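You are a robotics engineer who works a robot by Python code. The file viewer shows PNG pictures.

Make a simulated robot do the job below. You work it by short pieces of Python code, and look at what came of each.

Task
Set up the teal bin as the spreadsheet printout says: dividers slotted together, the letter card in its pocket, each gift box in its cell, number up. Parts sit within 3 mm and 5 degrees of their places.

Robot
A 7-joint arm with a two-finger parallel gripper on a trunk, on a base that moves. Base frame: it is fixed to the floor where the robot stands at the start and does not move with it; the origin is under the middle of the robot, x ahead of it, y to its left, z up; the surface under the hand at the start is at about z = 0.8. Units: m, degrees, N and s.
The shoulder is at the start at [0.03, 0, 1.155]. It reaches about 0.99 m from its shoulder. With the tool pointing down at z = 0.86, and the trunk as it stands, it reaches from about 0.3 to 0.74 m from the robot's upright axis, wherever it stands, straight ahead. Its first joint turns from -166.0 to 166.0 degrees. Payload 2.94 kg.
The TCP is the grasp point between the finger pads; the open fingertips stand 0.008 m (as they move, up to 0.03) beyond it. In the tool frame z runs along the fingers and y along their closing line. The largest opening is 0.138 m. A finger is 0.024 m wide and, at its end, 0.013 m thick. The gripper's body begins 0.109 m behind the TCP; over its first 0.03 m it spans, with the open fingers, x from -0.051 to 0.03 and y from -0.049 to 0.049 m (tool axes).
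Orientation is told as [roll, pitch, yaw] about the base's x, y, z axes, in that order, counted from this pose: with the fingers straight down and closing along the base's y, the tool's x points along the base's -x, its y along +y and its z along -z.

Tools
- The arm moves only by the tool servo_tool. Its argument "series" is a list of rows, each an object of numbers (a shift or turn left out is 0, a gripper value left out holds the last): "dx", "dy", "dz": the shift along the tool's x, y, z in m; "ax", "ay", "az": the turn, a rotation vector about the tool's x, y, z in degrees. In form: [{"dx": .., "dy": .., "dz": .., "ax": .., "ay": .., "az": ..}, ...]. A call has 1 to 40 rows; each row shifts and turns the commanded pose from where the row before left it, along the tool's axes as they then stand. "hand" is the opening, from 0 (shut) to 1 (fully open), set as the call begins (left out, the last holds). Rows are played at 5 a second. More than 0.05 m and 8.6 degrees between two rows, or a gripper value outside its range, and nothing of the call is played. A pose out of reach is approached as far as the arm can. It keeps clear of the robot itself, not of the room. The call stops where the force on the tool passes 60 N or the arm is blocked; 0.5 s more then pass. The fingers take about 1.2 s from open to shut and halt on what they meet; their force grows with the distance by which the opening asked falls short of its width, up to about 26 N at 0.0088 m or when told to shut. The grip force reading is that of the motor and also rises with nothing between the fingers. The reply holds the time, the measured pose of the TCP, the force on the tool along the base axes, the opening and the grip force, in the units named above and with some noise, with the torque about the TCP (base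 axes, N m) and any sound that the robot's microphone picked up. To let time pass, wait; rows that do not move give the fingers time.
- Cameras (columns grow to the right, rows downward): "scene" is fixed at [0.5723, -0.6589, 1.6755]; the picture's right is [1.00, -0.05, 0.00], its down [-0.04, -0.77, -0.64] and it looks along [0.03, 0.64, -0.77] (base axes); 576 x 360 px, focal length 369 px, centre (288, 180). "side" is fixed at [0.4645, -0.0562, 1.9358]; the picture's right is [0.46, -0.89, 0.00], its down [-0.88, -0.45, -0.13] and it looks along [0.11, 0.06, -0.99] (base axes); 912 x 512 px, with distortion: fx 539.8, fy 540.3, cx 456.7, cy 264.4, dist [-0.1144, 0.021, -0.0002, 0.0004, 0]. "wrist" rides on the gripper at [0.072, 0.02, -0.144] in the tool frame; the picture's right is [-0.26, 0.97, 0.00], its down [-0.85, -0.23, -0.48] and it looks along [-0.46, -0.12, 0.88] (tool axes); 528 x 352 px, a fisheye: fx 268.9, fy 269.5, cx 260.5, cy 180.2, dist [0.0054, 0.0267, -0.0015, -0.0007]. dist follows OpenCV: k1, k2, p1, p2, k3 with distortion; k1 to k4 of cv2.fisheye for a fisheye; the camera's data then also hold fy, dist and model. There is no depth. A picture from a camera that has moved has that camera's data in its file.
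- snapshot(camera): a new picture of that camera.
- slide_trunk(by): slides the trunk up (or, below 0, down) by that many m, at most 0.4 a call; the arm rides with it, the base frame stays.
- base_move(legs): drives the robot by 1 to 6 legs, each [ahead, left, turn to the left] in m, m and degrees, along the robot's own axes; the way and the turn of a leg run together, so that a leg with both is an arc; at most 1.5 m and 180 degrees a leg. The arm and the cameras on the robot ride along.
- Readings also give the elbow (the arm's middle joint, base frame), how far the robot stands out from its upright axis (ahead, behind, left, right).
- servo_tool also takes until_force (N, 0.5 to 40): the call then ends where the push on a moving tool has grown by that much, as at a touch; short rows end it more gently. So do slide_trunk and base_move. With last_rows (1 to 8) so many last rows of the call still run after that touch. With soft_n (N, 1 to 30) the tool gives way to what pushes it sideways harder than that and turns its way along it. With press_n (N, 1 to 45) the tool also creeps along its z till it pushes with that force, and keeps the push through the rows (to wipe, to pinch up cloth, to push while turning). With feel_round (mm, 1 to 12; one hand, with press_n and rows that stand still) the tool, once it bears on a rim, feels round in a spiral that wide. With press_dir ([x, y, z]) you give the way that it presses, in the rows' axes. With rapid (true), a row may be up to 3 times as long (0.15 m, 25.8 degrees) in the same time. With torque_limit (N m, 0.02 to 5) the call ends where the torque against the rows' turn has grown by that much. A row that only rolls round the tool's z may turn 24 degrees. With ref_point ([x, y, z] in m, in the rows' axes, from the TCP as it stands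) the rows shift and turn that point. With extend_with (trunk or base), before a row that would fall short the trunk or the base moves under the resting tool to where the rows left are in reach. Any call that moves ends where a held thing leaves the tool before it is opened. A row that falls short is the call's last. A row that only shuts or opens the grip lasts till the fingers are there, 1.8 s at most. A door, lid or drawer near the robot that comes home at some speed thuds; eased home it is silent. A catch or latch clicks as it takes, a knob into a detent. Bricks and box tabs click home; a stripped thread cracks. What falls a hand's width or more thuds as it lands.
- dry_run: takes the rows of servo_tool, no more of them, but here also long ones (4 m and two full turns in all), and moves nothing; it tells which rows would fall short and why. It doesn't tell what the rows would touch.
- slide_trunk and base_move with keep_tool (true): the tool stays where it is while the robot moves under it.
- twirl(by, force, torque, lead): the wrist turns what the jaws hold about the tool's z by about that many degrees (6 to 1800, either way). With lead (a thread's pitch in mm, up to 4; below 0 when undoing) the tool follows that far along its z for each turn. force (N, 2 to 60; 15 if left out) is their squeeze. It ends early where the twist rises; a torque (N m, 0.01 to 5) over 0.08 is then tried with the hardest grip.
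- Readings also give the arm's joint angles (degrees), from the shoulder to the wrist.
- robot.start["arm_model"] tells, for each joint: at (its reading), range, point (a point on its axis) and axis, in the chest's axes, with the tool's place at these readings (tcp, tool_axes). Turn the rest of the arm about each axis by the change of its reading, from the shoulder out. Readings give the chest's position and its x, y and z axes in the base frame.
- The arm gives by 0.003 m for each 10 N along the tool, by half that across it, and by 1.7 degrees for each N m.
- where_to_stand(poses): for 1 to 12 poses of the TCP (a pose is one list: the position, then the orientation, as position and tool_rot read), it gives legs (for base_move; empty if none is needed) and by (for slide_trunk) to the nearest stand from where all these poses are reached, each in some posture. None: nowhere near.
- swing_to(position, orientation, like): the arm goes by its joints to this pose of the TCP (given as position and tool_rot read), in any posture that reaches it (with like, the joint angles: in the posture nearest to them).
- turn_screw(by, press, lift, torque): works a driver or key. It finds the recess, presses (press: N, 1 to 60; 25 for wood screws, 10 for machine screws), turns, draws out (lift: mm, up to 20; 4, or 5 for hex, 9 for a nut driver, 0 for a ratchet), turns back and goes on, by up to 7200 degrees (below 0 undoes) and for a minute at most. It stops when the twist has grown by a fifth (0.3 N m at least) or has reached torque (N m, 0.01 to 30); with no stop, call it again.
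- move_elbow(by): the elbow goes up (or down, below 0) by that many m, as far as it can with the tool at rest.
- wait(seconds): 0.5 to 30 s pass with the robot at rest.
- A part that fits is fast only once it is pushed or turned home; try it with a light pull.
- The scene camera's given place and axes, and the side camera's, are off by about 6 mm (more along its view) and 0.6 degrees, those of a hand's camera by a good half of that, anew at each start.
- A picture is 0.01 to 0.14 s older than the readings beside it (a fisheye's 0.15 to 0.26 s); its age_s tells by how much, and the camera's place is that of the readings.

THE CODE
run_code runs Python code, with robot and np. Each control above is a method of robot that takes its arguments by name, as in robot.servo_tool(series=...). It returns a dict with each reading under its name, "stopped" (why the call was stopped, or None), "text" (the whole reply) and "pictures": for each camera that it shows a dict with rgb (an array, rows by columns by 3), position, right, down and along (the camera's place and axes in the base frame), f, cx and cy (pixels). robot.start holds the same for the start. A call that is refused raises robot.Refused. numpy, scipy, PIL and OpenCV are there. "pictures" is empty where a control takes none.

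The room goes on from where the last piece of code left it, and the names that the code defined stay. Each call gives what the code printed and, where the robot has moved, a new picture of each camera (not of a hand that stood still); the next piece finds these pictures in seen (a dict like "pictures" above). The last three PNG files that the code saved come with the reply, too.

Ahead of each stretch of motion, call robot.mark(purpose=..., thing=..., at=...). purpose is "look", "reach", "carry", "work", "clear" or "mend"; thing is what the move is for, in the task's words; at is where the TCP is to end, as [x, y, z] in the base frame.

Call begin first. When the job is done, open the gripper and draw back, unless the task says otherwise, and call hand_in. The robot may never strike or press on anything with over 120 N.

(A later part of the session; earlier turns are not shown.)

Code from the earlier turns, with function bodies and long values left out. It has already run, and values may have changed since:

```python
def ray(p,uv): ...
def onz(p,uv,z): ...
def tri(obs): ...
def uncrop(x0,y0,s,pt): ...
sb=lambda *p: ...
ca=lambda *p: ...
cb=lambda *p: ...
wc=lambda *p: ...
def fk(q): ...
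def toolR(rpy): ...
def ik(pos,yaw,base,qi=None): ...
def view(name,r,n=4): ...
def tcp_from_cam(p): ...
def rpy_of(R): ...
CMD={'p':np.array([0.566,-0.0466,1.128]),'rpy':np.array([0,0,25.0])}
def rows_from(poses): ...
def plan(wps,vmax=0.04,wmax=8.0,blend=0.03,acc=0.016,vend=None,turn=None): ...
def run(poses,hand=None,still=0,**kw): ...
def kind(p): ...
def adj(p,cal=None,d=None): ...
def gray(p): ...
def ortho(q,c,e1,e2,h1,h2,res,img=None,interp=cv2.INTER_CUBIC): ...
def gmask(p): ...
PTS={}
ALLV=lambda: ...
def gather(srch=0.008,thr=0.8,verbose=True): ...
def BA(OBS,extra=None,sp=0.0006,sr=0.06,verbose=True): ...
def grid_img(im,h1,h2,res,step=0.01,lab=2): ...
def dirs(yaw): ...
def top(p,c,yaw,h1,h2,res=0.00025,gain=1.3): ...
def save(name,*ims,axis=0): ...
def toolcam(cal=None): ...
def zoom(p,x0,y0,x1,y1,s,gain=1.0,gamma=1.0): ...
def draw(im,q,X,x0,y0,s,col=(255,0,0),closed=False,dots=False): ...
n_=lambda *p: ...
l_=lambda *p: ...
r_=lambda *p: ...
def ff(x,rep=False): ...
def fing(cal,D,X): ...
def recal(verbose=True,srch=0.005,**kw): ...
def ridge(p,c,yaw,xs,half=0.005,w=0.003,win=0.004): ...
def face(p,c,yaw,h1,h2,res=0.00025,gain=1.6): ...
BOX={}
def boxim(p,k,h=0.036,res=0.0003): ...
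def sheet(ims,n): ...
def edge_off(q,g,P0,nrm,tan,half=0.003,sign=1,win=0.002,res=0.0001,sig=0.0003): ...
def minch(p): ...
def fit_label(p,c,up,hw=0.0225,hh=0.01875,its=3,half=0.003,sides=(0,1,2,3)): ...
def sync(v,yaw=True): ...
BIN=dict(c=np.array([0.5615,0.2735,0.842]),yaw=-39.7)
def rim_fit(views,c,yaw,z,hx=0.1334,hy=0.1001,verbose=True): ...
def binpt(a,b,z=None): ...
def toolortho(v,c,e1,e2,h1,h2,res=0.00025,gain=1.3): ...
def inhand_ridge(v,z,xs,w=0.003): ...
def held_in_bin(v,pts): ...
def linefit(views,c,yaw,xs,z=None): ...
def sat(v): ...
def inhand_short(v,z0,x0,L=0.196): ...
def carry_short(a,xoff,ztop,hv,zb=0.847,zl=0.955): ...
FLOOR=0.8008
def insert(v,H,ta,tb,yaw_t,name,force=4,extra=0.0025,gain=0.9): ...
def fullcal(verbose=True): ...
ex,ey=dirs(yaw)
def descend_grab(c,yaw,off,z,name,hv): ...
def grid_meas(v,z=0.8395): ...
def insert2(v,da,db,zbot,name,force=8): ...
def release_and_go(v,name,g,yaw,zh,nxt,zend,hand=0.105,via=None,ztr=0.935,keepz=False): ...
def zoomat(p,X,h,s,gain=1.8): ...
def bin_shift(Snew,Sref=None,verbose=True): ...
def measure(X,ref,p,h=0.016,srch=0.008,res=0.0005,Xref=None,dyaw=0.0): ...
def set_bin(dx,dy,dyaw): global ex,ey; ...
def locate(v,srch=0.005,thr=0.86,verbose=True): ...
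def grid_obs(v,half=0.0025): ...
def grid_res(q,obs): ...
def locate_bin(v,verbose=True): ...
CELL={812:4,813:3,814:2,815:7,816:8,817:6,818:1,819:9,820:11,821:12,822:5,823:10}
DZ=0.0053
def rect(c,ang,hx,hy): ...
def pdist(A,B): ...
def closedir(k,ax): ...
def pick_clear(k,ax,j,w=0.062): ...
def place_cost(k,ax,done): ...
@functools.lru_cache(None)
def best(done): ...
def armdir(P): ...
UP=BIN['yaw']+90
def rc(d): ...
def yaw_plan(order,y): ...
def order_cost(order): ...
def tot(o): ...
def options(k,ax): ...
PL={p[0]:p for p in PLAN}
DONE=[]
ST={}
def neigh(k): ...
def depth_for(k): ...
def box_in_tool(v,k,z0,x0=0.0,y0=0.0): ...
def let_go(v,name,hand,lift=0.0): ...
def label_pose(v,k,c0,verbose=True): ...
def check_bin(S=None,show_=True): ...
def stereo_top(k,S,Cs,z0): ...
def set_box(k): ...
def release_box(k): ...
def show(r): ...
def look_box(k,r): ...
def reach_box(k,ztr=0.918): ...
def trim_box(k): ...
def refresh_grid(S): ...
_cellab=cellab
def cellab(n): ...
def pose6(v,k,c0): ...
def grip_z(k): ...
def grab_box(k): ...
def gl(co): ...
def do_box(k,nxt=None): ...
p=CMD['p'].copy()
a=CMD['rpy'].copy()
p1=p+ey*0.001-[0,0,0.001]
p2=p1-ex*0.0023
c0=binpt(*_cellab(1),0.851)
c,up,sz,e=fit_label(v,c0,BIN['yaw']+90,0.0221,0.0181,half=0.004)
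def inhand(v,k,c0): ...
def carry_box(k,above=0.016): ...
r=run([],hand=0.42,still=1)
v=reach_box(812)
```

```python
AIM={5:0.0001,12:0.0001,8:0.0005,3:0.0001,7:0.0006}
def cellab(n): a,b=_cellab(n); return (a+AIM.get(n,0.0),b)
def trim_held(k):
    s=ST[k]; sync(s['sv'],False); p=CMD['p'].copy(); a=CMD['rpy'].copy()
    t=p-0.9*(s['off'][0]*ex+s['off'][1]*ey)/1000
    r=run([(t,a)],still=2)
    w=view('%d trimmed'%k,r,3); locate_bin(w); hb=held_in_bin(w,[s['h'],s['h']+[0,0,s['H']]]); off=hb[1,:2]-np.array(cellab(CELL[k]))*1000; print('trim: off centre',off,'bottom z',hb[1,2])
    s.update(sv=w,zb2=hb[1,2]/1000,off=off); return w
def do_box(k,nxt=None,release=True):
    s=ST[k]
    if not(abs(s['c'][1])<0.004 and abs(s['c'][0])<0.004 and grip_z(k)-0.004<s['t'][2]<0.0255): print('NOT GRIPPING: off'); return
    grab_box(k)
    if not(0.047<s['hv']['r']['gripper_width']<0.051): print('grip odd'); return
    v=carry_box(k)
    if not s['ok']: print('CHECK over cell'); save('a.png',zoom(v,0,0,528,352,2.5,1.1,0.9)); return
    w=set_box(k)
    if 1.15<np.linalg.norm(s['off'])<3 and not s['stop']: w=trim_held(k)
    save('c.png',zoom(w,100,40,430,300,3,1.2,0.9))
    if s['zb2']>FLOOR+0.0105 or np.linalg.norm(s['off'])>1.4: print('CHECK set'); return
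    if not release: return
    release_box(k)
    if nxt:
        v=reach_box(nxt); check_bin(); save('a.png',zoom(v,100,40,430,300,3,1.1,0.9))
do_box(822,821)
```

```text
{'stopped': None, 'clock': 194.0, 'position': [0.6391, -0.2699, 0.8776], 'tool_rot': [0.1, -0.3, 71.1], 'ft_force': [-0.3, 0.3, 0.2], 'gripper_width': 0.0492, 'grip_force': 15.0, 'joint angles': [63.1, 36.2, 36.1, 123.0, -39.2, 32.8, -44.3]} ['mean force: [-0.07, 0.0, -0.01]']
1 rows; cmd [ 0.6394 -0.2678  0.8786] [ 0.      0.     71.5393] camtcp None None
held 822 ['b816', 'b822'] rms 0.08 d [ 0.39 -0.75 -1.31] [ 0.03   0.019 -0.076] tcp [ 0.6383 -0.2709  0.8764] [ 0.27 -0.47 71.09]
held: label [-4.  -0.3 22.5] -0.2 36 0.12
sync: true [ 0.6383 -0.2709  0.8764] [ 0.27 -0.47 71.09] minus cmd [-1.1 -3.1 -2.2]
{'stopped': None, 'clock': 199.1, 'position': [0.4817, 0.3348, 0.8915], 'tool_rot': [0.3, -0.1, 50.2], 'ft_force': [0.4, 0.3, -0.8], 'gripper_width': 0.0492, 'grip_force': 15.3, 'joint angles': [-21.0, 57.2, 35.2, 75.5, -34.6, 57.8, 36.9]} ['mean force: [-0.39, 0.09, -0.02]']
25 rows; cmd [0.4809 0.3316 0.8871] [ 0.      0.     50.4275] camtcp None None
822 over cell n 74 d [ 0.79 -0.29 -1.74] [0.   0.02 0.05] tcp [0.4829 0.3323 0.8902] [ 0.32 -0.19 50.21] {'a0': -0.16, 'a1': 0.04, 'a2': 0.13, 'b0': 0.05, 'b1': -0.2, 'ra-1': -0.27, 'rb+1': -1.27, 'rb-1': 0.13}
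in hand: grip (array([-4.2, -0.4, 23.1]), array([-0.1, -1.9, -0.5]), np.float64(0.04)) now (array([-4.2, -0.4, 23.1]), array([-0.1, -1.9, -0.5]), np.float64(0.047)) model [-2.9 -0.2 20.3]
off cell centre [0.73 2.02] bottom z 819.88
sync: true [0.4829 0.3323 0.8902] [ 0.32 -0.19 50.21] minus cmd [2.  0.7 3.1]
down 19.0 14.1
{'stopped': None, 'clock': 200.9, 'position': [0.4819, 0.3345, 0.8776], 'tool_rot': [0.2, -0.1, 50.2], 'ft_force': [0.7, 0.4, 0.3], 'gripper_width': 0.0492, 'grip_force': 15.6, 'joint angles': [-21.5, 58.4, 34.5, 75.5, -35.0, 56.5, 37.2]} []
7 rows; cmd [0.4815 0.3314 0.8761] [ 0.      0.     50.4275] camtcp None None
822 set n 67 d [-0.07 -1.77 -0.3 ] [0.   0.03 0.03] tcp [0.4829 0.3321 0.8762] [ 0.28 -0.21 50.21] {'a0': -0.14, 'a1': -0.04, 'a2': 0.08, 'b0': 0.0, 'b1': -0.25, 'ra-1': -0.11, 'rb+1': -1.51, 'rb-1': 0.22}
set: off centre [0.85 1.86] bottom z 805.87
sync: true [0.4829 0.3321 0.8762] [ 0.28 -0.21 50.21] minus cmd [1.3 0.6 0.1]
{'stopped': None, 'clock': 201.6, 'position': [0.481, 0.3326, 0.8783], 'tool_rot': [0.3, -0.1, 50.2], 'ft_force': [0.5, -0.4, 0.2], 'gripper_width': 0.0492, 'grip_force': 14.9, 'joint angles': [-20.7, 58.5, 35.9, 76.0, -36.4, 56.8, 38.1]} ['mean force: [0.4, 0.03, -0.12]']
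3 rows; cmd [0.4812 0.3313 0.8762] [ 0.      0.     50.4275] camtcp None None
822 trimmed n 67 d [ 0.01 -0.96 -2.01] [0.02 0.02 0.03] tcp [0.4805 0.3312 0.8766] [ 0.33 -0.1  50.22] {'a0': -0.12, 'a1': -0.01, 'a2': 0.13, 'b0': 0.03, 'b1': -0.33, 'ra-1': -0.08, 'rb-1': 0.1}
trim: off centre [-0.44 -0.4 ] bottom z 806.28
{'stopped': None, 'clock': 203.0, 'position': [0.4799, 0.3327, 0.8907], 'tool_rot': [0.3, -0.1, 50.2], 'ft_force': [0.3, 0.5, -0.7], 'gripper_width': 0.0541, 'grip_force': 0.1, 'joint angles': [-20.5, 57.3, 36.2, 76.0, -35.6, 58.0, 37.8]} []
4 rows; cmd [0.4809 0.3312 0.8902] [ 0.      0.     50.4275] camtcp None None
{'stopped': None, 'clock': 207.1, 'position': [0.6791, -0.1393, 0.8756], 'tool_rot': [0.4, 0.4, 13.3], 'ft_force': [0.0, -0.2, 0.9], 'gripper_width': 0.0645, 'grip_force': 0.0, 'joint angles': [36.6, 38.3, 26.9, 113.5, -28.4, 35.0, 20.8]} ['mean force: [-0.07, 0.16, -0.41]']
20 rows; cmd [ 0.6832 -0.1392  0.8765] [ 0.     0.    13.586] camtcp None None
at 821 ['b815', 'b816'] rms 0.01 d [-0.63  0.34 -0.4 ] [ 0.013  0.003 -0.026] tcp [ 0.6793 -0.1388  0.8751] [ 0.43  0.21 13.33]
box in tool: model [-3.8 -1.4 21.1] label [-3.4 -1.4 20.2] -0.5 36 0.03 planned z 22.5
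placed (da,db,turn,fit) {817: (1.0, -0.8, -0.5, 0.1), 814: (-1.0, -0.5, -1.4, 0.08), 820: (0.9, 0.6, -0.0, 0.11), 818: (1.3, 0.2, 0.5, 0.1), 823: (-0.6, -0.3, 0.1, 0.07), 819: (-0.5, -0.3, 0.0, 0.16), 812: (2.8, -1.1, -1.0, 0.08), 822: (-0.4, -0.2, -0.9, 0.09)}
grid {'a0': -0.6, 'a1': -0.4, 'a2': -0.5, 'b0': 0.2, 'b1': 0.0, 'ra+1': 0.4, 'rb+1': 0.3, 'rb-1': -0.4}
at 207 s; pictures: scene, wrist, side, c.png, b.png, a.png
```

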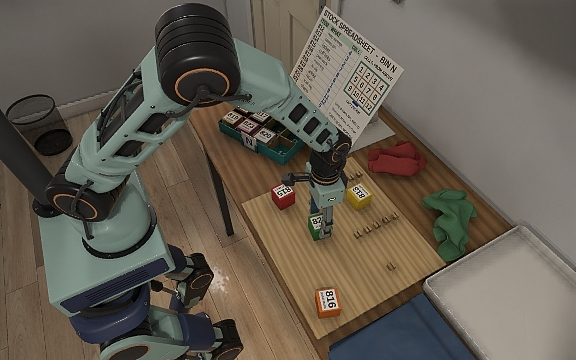

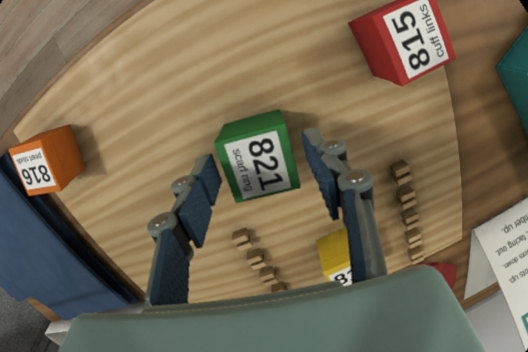

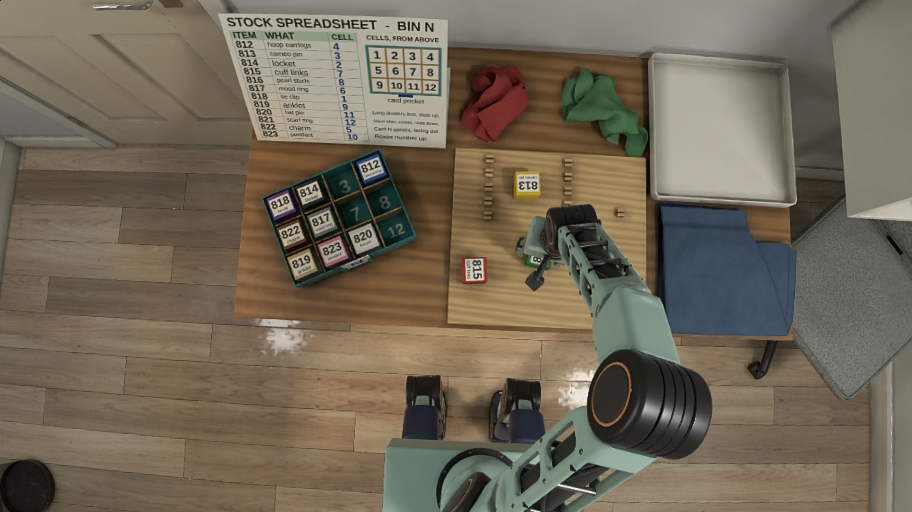

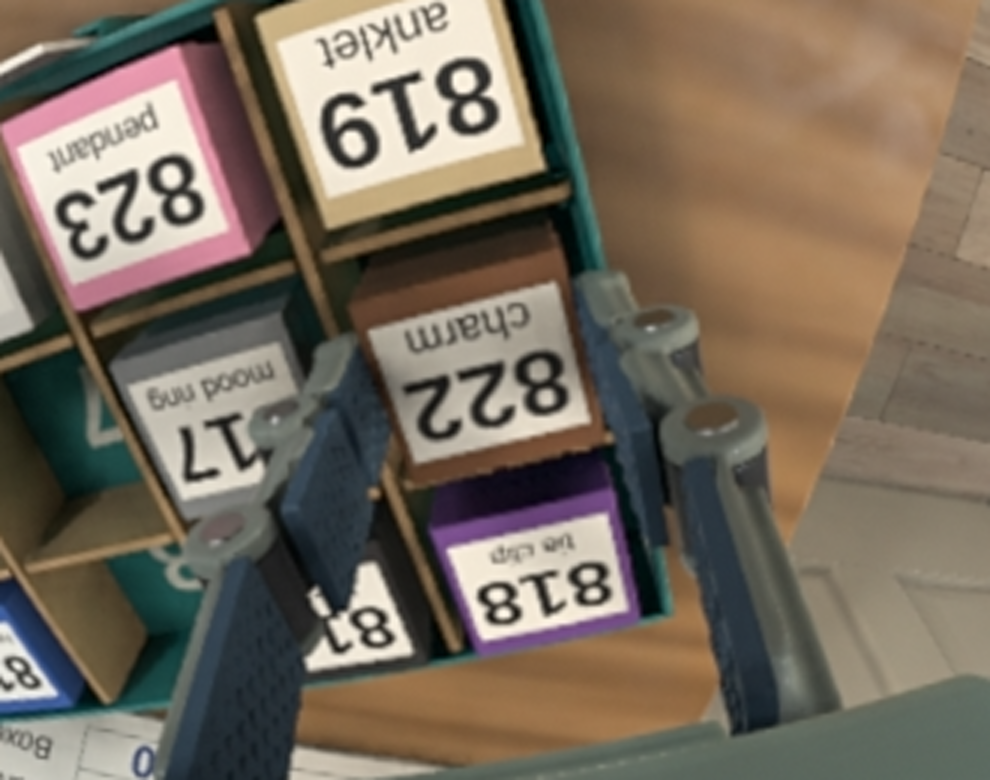

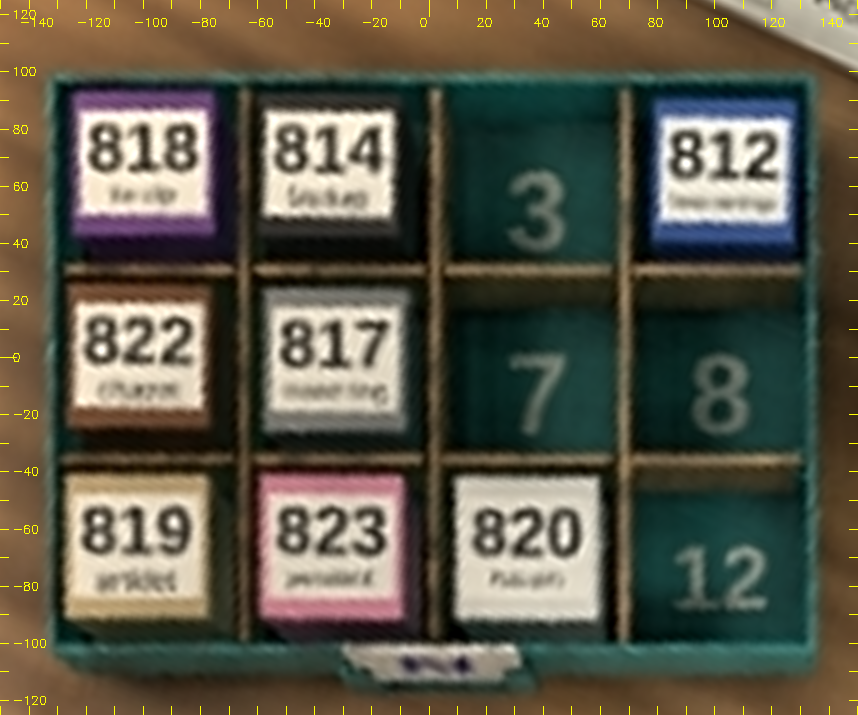

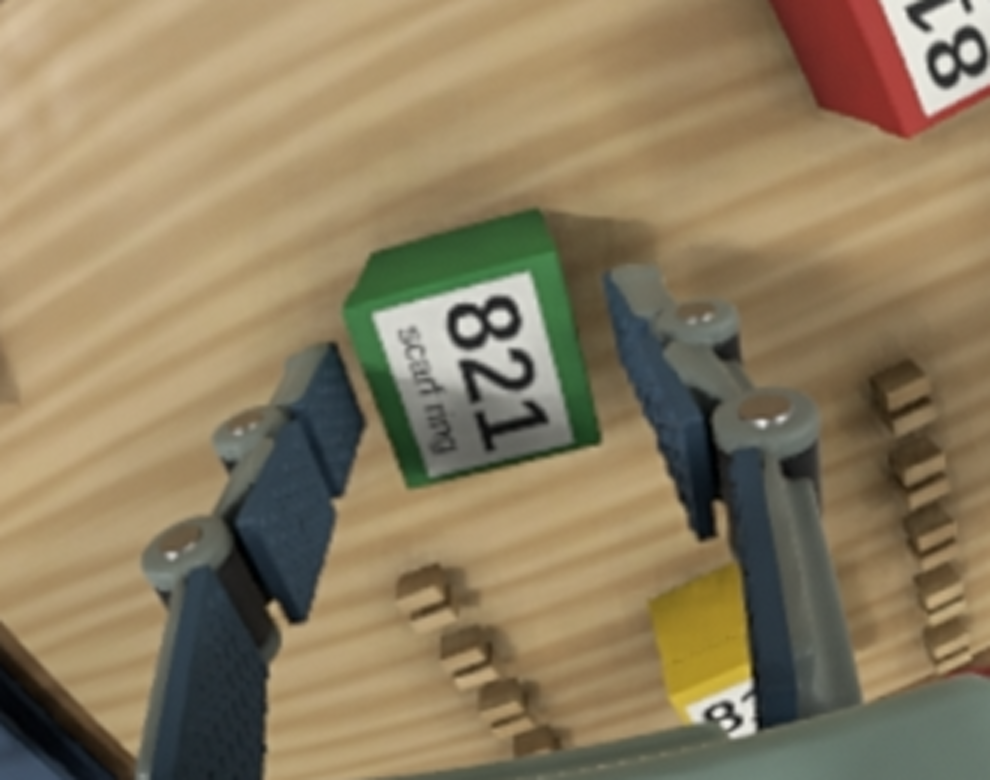

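```python
do_box(821,816)
```

```text
{'stopped': None, 'clock': 208.3, 'position': [0.6791, -0.1392, 0.8757], 'tool_rot': [0.4, 0.4, 13.3], 'ft_force': [0.2, 0.1, 0.8], 'gripper_width': 0.0491, 'grip_force': 15.1, 'joint angles': [36.6, 38.3, 26.9, 113.5, -28.4, 35.0, 20.8]} ['mean force: [0.02, 0.1, 0.2]']
1 rows; cmd [ 0.6832 -0.1392  0.8765] [ 0.     0.    13.586] camtcp None None
held 821 ['b815', 'b816'] rms 0.01 d [-0.53  0.41 -0.2 ] [ 0.012  0.004 -0.037] tcp [ 0.6793 -0.1387  0.8754] [ 0.43  0.2  13.33]
held: label [-3.8 -0.2 21.2] -0.1 36 0.1
sync: true [ 0.6793 -0.1387  0.8754] [ 0.43  0.2  13.33] minus cmd [-3.9  0.5 -1.1]
{'stopped': None, 'clock': 212.0, 'position': [0.5958, 0.157, 0.8879], 'tool_rot': [0.1, 0.3, -39.9], 'ft_force': [0.1, -0.4, -0.8], 'gripper_width': 0.0491, 'grip_force': 15.5, 'joint angles': [-7.0, 42.9, 19.9, 98.1, -19.6, 42.4, 101.4]} ['mean force: [0.24, 0.03, -0.6]']
18 rows; cmd [0.5927 0.1564 0.8854] [  0.       0.     -39.5725] camtcp None None
821 over cell n 43 d [ 0.3   0.63 -1.34] [-0.01  0.    0.04] tcp [0.5961 0.1576 0.8868] [  0.16   0.18 -39.77] {'a1': -0.49, 'a2': 0.15, 'b0': -0.21, 'b1': 0.1, 'ra+1': 0.0, 'rb+1': -0.03, 'rb-1': 0.07}
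in hand: grip (array([-4.4, -0.3, 22.8]), array([ 0.3, -1.7, -0.1]), np.float64(0.045)) now (array([-4.4, -0.3, 22.7]), array([ 0.1, -1.6, -0.1]), np.float64(0.037)) model [-3.4 -0.2 20.7]
off cell centre [1.69 3.33] bottom z 818.15
sync: true [0.5961 0.1576 0.8868] [  0.16   0.18 -39.77] minus cmd [3.5 1.2 1.4]
down 17.2 10.6
{'stopped': None, 'clock': 213.6, 'position': [0.5915, 0.1564, 0.8767], 'tool_rot': [0.1, 0.3, -39.9], 'ft_force': [0.6, -0.4, -0.5], 'gripper_width': 0.0491, 'grip_force': 15.1, 'joint angles': [-7.6, 43.5, 19.3, 99.1, -19.9, 40.8, 102.0]} []
7 rows; cmd [0.5936 0.1565 0.8761] [  0.       0.     -39.5725] camtcp None None
821 set n 40 d [ 0.84 -0.64 -1.26] [-0.02  0.    0.04] tcp [0.5916 0.1561 0.8761] [  0.14   0.2  -39.81] {'a1': -0.62, 'a2': 0.1, 'b0': -0.16, 'b1': 0.08, 'ra+1': -0.09, 'rb+1': -0.11, 'rb-1': 0.02}
set: off centre [-0.83 -0.73] bottom z 807.5
{'stopped': None, 'clock': 214.2, 'position': [0.5916, 0.1565, 0.8768], 'tool_rot': [0.1, 0.3, -39.9], 'ft_force': [-0.1, 0.3, 0.4], 'gripper_width': 0.0575, 'grip_force': 0.1, 'joint angles': [-7.6, 43.5, 19.3, 99.0, -19.9, 40.8, 102.0]} ['mean force: [0.1, 0.07, -0.18]']
1 rows; cmd [0.5926 0.1563 0.8761] [  0.       0.     -39.5725] camtcp None None
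{'stopped': None, 'clock': 218.3, 'position': [0.6761, -0.3446, 0.873], 'tool_rot': [0.3, 0.0, 4.6], 'ft_force': [0.2, 0.0, 0.4], 'gripper_width': 0.0644, 'grip_force': 0.1, 'joint angles': [62.5, 39.1, 26.3, 112.4, -28.6, 35.1, 3.0]} ['mean force: [0.39, 0.31, -0.12]']
20 rows; cmd [ 0.6779 -0.3432  0.8747] [0.     0.     4.9971] camtcp None None
no points
box in tool: model [-1.   0.1 21.8] label [-2.3  0.5 20.4] -0.7 36 0.02 planned z 22.5
placed (da,db,turn,fit) {817: (1.0, -0.8, -0.5, 0.1), 814: (-1.0, -0.5, -1.3, 0.09), 820: (0.8, 0.6, -0.2, 0.08), 818: (1.3, 0.2, 0.4, 0.11), 823: (-0.6, -0.3, 0.3, 0.07), 819: (-0.5, -0.3, 0.2, 0.14), 812: (2.8, -1.1, -1.0, 0.07), 822: (-0.5, -0.2, -0.9, 0.09), 821: (-0.6, -0.6, -0.3, 0.1)}
grid {'a0': -0.6, 'a1': -0.3, 'a2': -0.4, 'b0': 0.2, 'b1': -0.0, 'ra+1': 0.4, 'rb+1': 0.2, 'rb-1': -0.4}
at 218 s; pictures: scene, wrist, side, c.png, b.png, a.png
```

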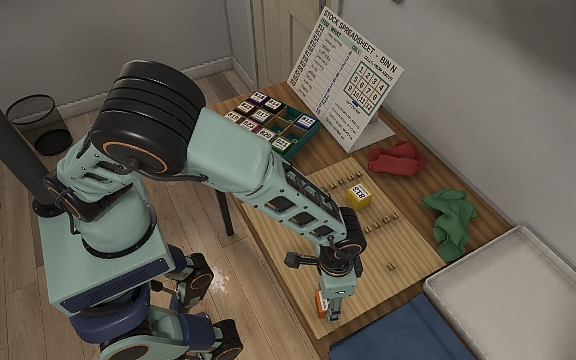

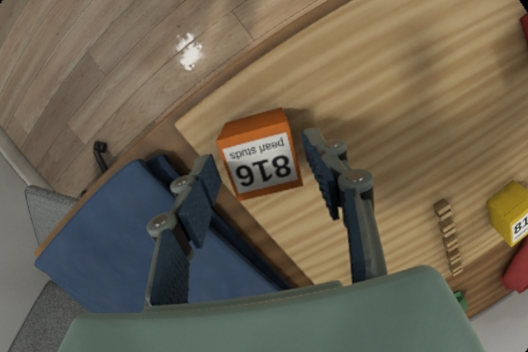

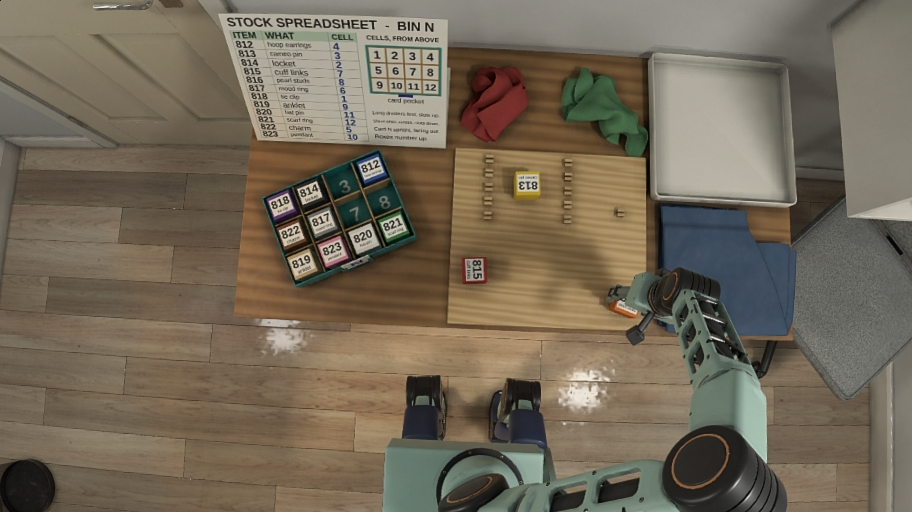

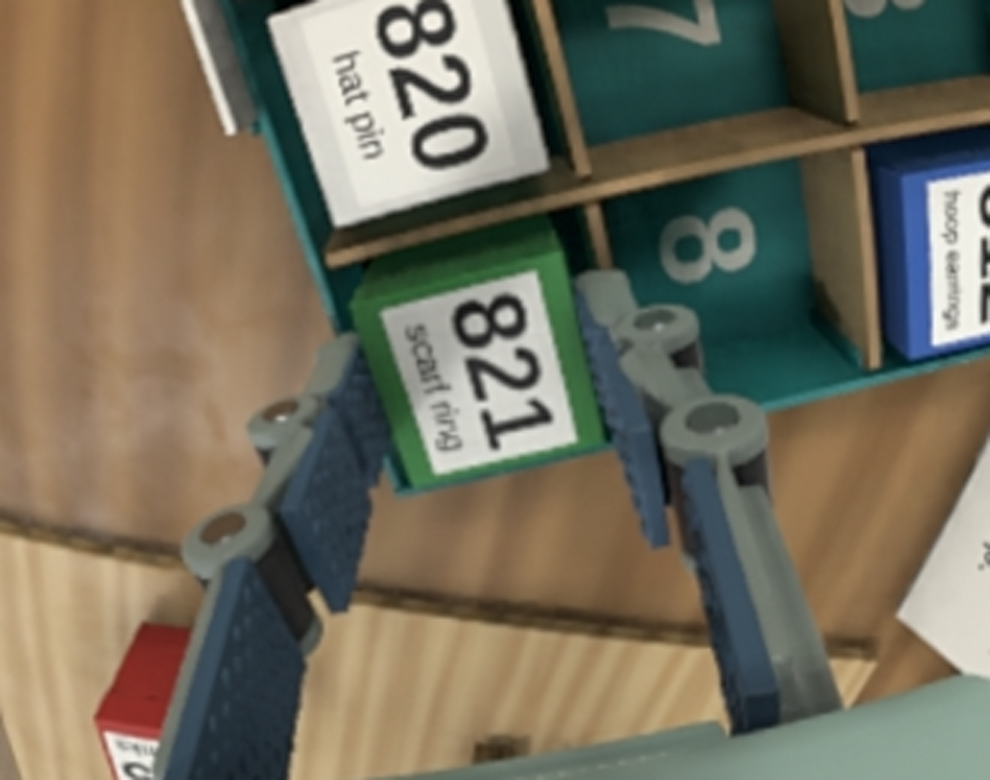

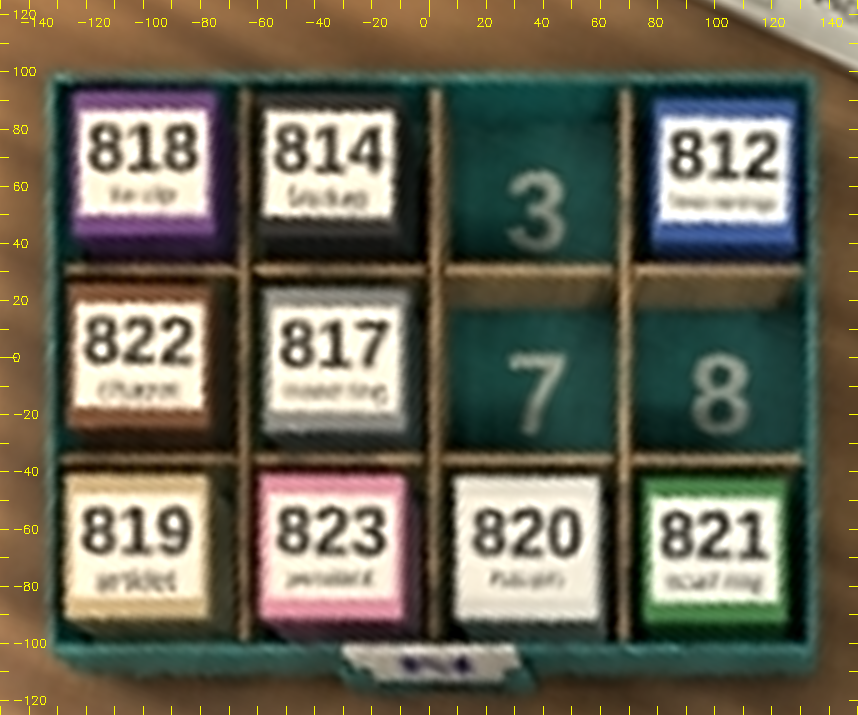

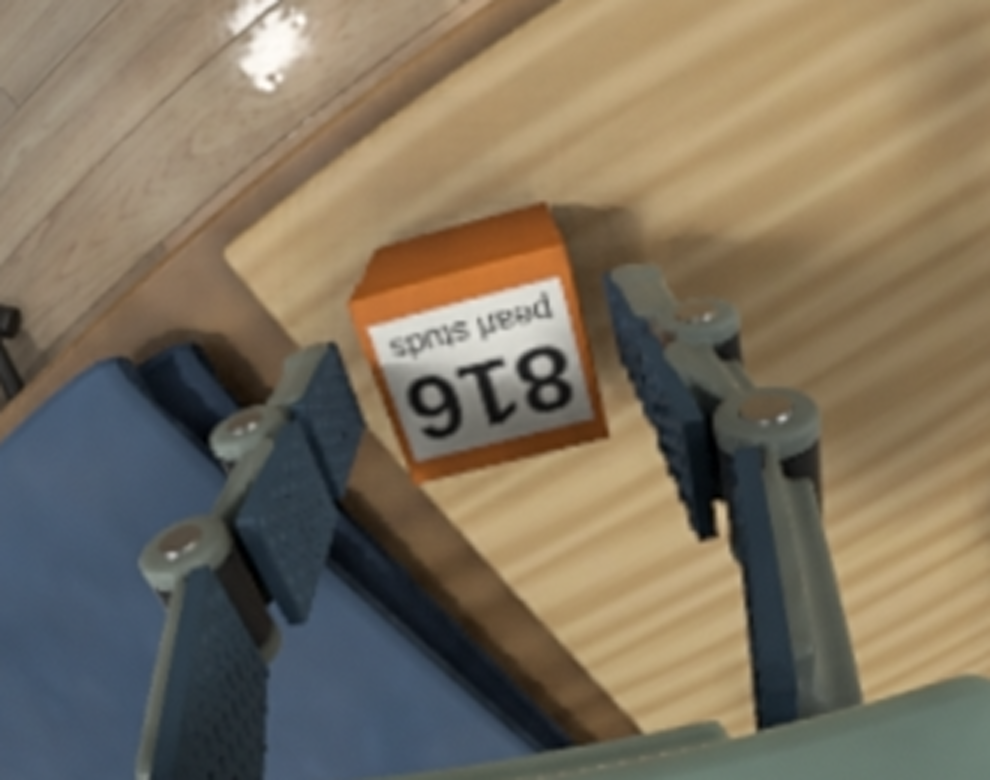

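```python
ST[816]['t'][2]=0.0212
do_box(816,None,release=False)
sv=ST[816].get('sv')
if sv is not None:
    for k in (812,821,820,817):
        try:
            c0=binpt(*_cellab(CELL[k]),BOX[k]['c'][2]-DZ); c,up,sz,e=fit_label(sv,c0,BIN['yaw']+90,0.0221,0.0181,half=0.004); print(k,np.round([(c-c0)@ex*1000,(c-c0)@ey*1000],1),np.round(sz,2),round(e,2))
        except Exception as e: print(k,e)
    save('b.png',top(sv,binpt(0.1005,0.0335,0.8469),BIN['yaw'],0.06,0.08,0.00018,1.3))
    save('a.png',top(sv,binpt(0.1005,0.0335,0.8405),BIN['yaw'],0.06,0.08,0.00018,1.3))
```

```text
{'stopped': None, 'clock': 219.5, 'position': [0.6761, -0.3446, 0.8732], 'tool_rot': [0.3, 0.0, 4.6], 'ft_force': [0.7, 0.0, 0.4], 'gripper_width': 0.049, 'grip_force': 15.9, 'joint angles': [62.5, 39.0, 26.3, 112.4, -28.6, 35.1, 3.0]} ['mean force: [-0.01, -0.06, 0.09]']
1 rows; cmd [ 0.6779 -0.3432  0.8747] [0.     0.     4.9971] camtcp None None
no points
held: label [-3.  -0.3 22.7] -0.4 36 0.14
sync: true [ 0.6769 -0.3435  0.8741] [ 0.4  -0.15  4.62] minus cmd [-1.  -0.3 -0.6]
{'stopped': None, 'clock': 224.2, 'position': [0.6376, 0.2043, 0.8851], 'tool_rot': [0.2, -0.3, 50.3], 'ft_force': [-0.6, -0.1, 0.4], 'gripper_width': 0.049, 'grip_force': 15.9, 'joint angles': [2.6, 56.1, 39.7, 82.6, -39.7, 55.5, 22.1]} ['mean force: [0.08, 0.1, -0.43]']
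23 rows; cmd [0.6367 0.2039 0.8838] [ 0.      0.     50.4275] camtcp None None
816 over cell n 64 d [ 0.12 -1.15 -1.86] [ 0.01 -0.04  0.04] tcp [0.6377 0.2027 0.884 ] [ 0.25 -0.49 50.2 ] {'a0': -0.67, 'a1': 0.02, 'a2': -0.15, 'b0': 0.04, 'b1': -0.1, 'ra+1': 0.27, 'rb+1': -0.73, 'rb-1': 0.23}
in hand: grip (array([-3.2, -0.4, 23.2]), array([-0.4, -2. , -0.6]), np.float64(0.032)) now (array([-3.2, -0.4, 23.4]), array([-0.4, -2.1, -0.7]), np.float64(0.029)) model [-2.2 -0.2 20.9]
off cell centre [1.34 0.32] bottom z 817.04
sync: true [0.6377 0.2027 0.884 ] [ 0.25 -0.49 50.2 ] minus cmd [ 1.1 -1.2  0.2]
down 16.1 7.9
{'stopped': None, 'clock': 225.8, 'position': [0.6356, 0.2051, 0.878], 'tool_rot': [0.2, -0.3, 50.3], 'ft_force': [-0.5, -0.2, -0.3], 'gripper_width': 0.049, 'grip_force': 15.4, 'joint angles': [2.3, 56.6, 39.2, 82.9, -40.0, 54.7, 22.4]} []
7 rows; cmd [0.6368 0.2031 0.8761] [ 0.      0.     50.4275] camtcp None None
816 set n 63 d [ 0.57 -0.58 -1.38] [ 0.01 -0.04  0.04] tcp [0.6363 0.2028 0.8761] [ 0.2  -0.38 50.2 ] {'a0': -0.52, 'a1': 0.04, 'a2': -0.15, 'b0': 0.06, 'b1': -0.12, 'ra+1': 0.26, 'rb+1': -0.64, 'rb-1': 0.26}
set: off centre [ 0.16 -0.6 ] bottom z 809.09
812 [ 2.8 -1.8] [-0.02 -0.09] 0.04
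821 [-0.4 -0.2] [-0.16 -0.16] 0.02
820 [1.4 1. ] [-0.26  1.99] 0.03
817 [ 1.7 -1.1] [-0.16 -0.16] 0.05
at 226 s; pictures: scene, wrist, side, c.png, b.png, a.png
```

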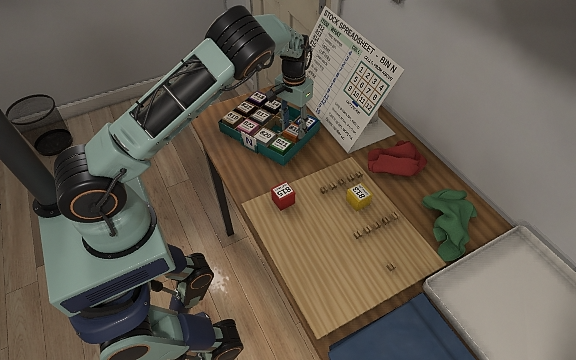

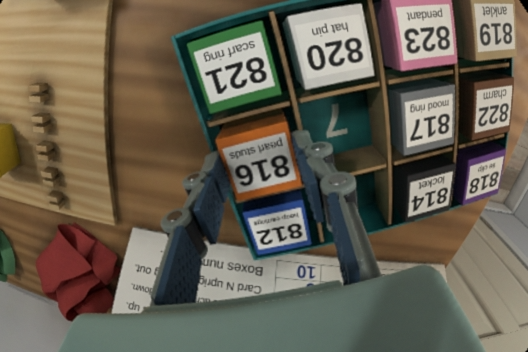

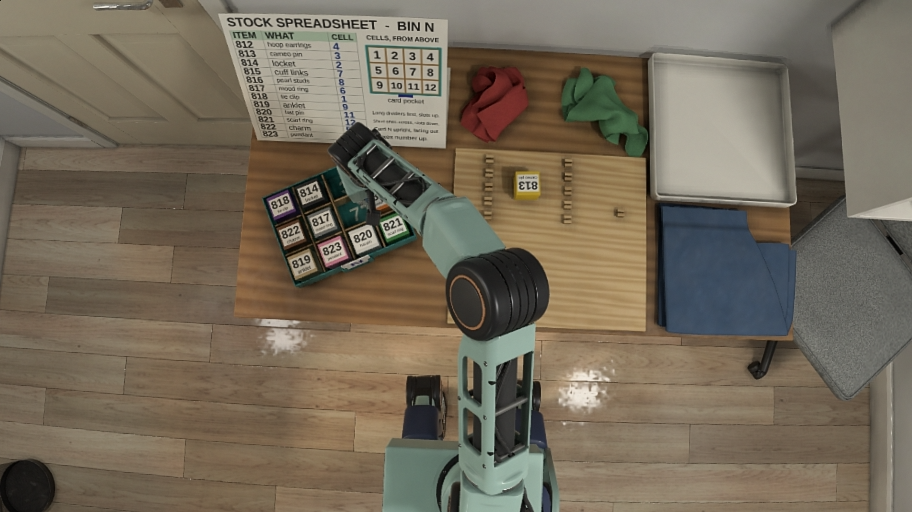

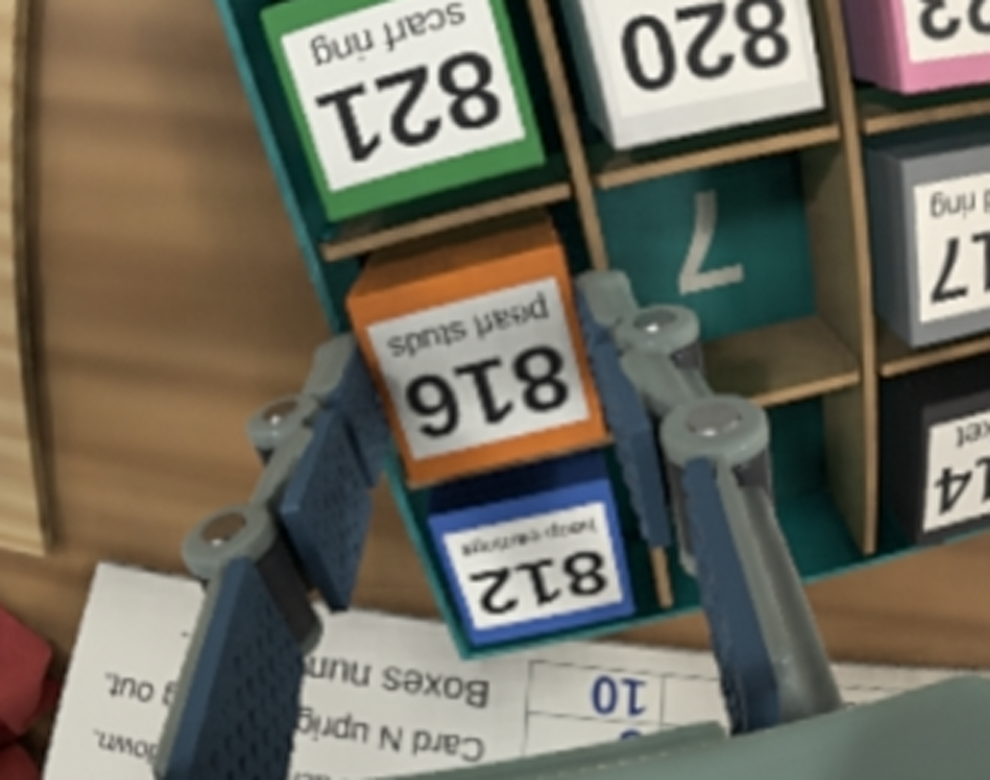

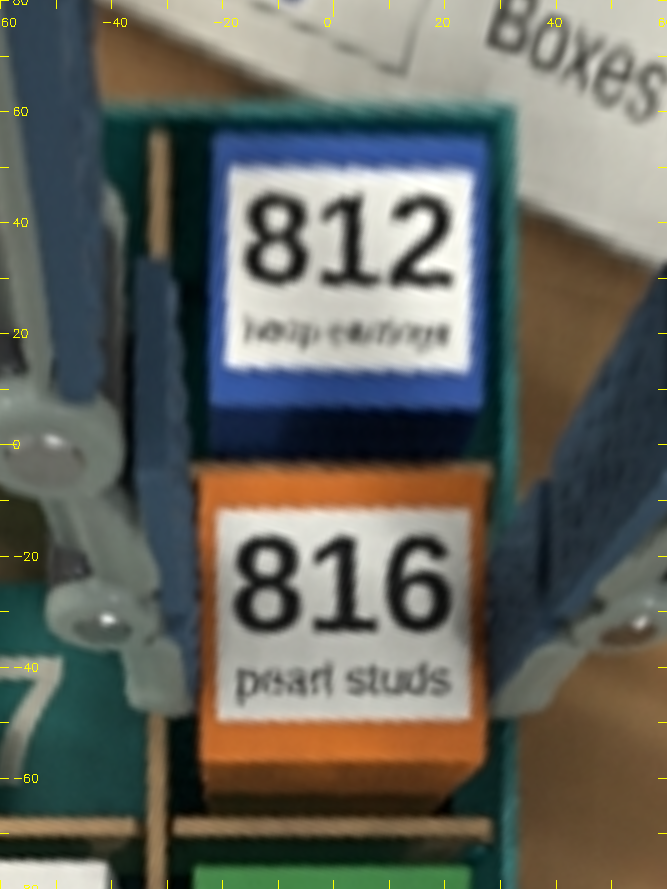

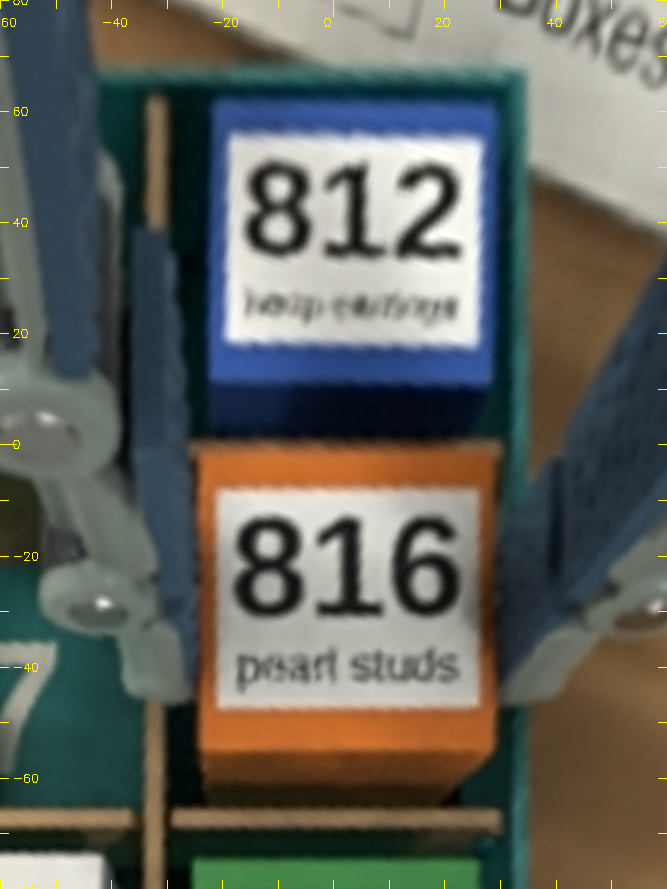

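```python
s=ST[816]; sync(s['sv'],False); p=CMD['p'].copy(); a=CMD['rpy'].copy()
robot.mark(purpose='clear',thing='gift box 816',at=p.tolist())
r=run([],hand=0.455,still=1); DONE.append(816)
t=binpt(0.1005+0.0006,0.067-0.0015,0.8772)
robot.mark(purpose='mend',thing='gift box 812',at=t.tolist())
fs=[0.06,0.25,0.52,0.78,0.94,1.0]; up_=[0.002,0.004,0.004,0.003,0.0012,0]
r=run([(p+(t-p)*f+[0,0,u],a) for f,u in zip(fs,up_)],still=2)
v=view('at 812 again',r,3); locate_bin(v); q=adj(v)
for k in (812,816):
    c0=binpt(*_cellab(CELL[k]),BOX[k]['c'][2]-DZ); c,up,sz,e=fit_label(v,c0,BIN['yaw']+90,0.0221,0.0181,half=0.004); print(k,np.round([(c-c0)@ex*1000,(c-c0)@ey*1000],1),round(up-BIN['yaw']-90,1),np.round(sz,2),round(e,2),'in tool',np.round(q['R'].T@(c-q['tcp'])*1000,1))
print('tips in bin',held_in_bin(v,[[0,-0.0002,0.032]]))
save('a.png',zoom(v,100,40,430,300,3,1.1,0.9))
```

```text
sync: true [0.6363 0.2028 0.8761] [ 0.2  -0.38 50.2 ] minus cmd [-0.5 -0.3 -0. ]
{'stopped': None, 'clock': 226.6, 'position': [0.6359, 0.2034, 0.8774], 'tool_rot': [0.2, -0.2, 50.3], 'ft_force': [0.2, -0.2, 0.2], 'gripper_width': 0.0622, 'grip_force': 0.0, 'joint angles': [2.3, 56.7, 39.1, 82.9, -40.0, 54.6, 22.4]} ['mean force: [-0.04, -0.03, -0.02]']
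1 rows; cmd [0.6363 0.2028 0.8761] [ 0.      0.     50.4275] camtcp None None
{'stopped': None, 'clock': 228.3, 'position': [0.6811, 0.2569, 0.8796], 'tool_rot': [0.1, 0.0, 50.2], 'ft_force': [0.5, 0.0, 0.0], 'gripper_width': 0.0622, 'grip_force': 0.1, 'joint angles': [-4.3, 66.0, 38.4, 60.6, -38.5, 64.8, 15.6]} ['mean force: [0.35, 0.05, -0.21]']
8 rows; cmd [0.68   0.2559 0.8772] [ 0.      0.     50.4275] camtcp None None
at 812 again n 52 d [-1.39 -1.36 -2.29] [-0.01 -0.03 -0.01] tcp [0.6813 0.2551 0.8776] [ 0.22 -0.15 50.2 ] {'a0': -0.68, 'a1': 0.0, 'a2': 0.02, 'b0': 0.09, 'b1': 0.03, 'ra+1': 0.1, 'rb+1': -0.03}
812 [ 2.7 -0.9] -1.0 [-0.04 -0.1 ] 0.03 in tool [-0.2 -0.7 30.7]
816 [ 0.5 -0.7] -2.3 [-0.14 -0.16] 0.03 in tool [66.5  1.3 30.5]
tips in bin [[102.67  65.87 845.6 ]]
at 228 s; pictures: scene, wrist, side, a.png
```

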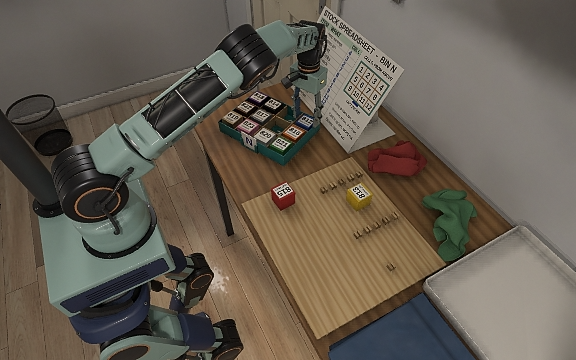

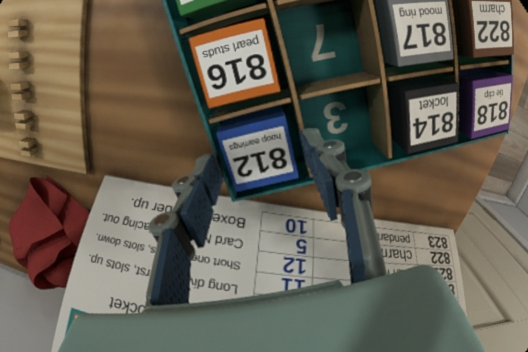

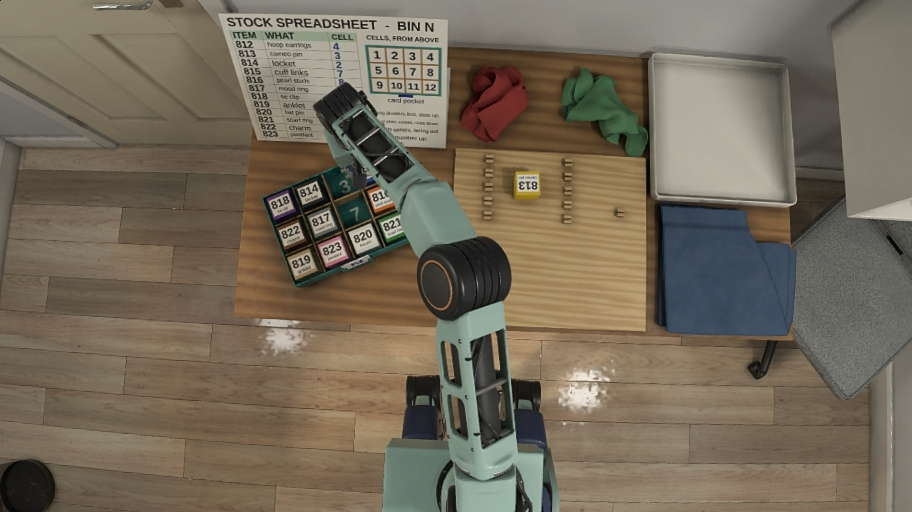

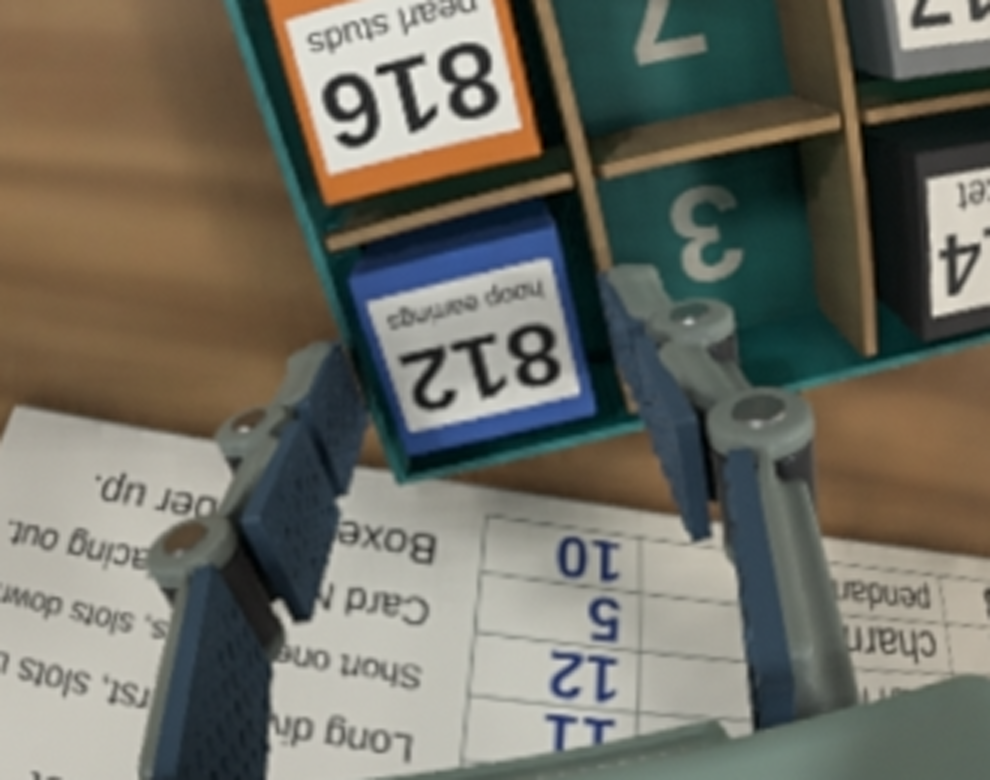

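```python
sync(v,False); p=CMD['p'].copy(); a=CMD['rpy'].copy()
p1=p-[0,0,0.0012]; p2=p1-ex*0.0020+ey*0.0009
robot.mark(purpose='mend',thing='gift box 812',at=p2.tolist())
r=run([(p1,a)],hand=0.325,still=2)
if 0.047<r['gripper_width']<0.051:
    r=run([(p1+0.4*(p2-p1)+[0,0,0.0012],a),(p2+[0,0,0.0012],a),(p2+[0,0,0.0005],a)],still=1)
v=view('812 eased',r,3); locate_bin(v); q=adj(v)
c0=binpt(*_cellab(4),BOX[812]['c'][2]-DZ); c,up,sz,e=fit_label(v,c0,BIN['yaw']+90,0.0221,0.0181,half=0.004); print(np.round([(c-c0)@ex*1000,(c-c0)@ey*1000],1),round(up-BIN['yaw']-90,1),np.round(sz,2),round(e,2))
save('a.png',zoom(v,100,40,430,300,3,1.1,0.9))
```

```text
sync: true [0.6813 0.2551 0.8776] [ 0.22 -0.15 50.2 ] minus cmd [ 1.3 -0.7  0.4]
{'stopped': None, 'clock': 229.0, 'position': [0.6814, 0.2573, 0.8766], 'tool_rot': [0.1, 0.0, 50.2], 'ft_force': [-0.1, 0.7, 0.1], 'gripper_width': 0.0497, 'grip_force': 10.6, 'joint angles': [-4.4, 66.3, 38.3, 60.3, -38.6, 64.8, 15.7]} ['mean force: [0.25, -0.16, 1.21]']
3 rows; cmd [0.6813 0.2551 0.8764] [ 0.      0.     50.4275] camtcp None None
{'stopped': None, 'clock': 230.1, 'position': [0.6797, 0.2578, 0.8798], 'tool_rot': [0.1, -0.3, 50.2], 'ft_force': [1.0, -0.1, 4.9], 'gripper_width': 0.0448, 'grip_force': 0.9, 'joint angles': [-4.6, 66.1, 38.3, 60.3, -38.6, 64.8, 15.9]} []
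4 rows; cmd [0.6803 0.2571 0.8769] [ 0.      0.     50.4275] camtcp None None
812 eased n 53 d [ 0.21 -1.72 -1.4 ] [-0.01 -0.04  0.03] tcp [0.6804 0.2573 0.8779] [ 0.14 -0.3  50.15] {'a0': -0.66, 'a1': -0.01, 'a2': 0.0, 'b0': 0.06, 'b1': 0.03, 'ra+1': 0.05, 'rb+1': -0.16}
[-0.3 -0.8] -0.6 [-0.1  -0.26] 0.04
at 230 s; pictures: scene, wrist, side, a.png
```

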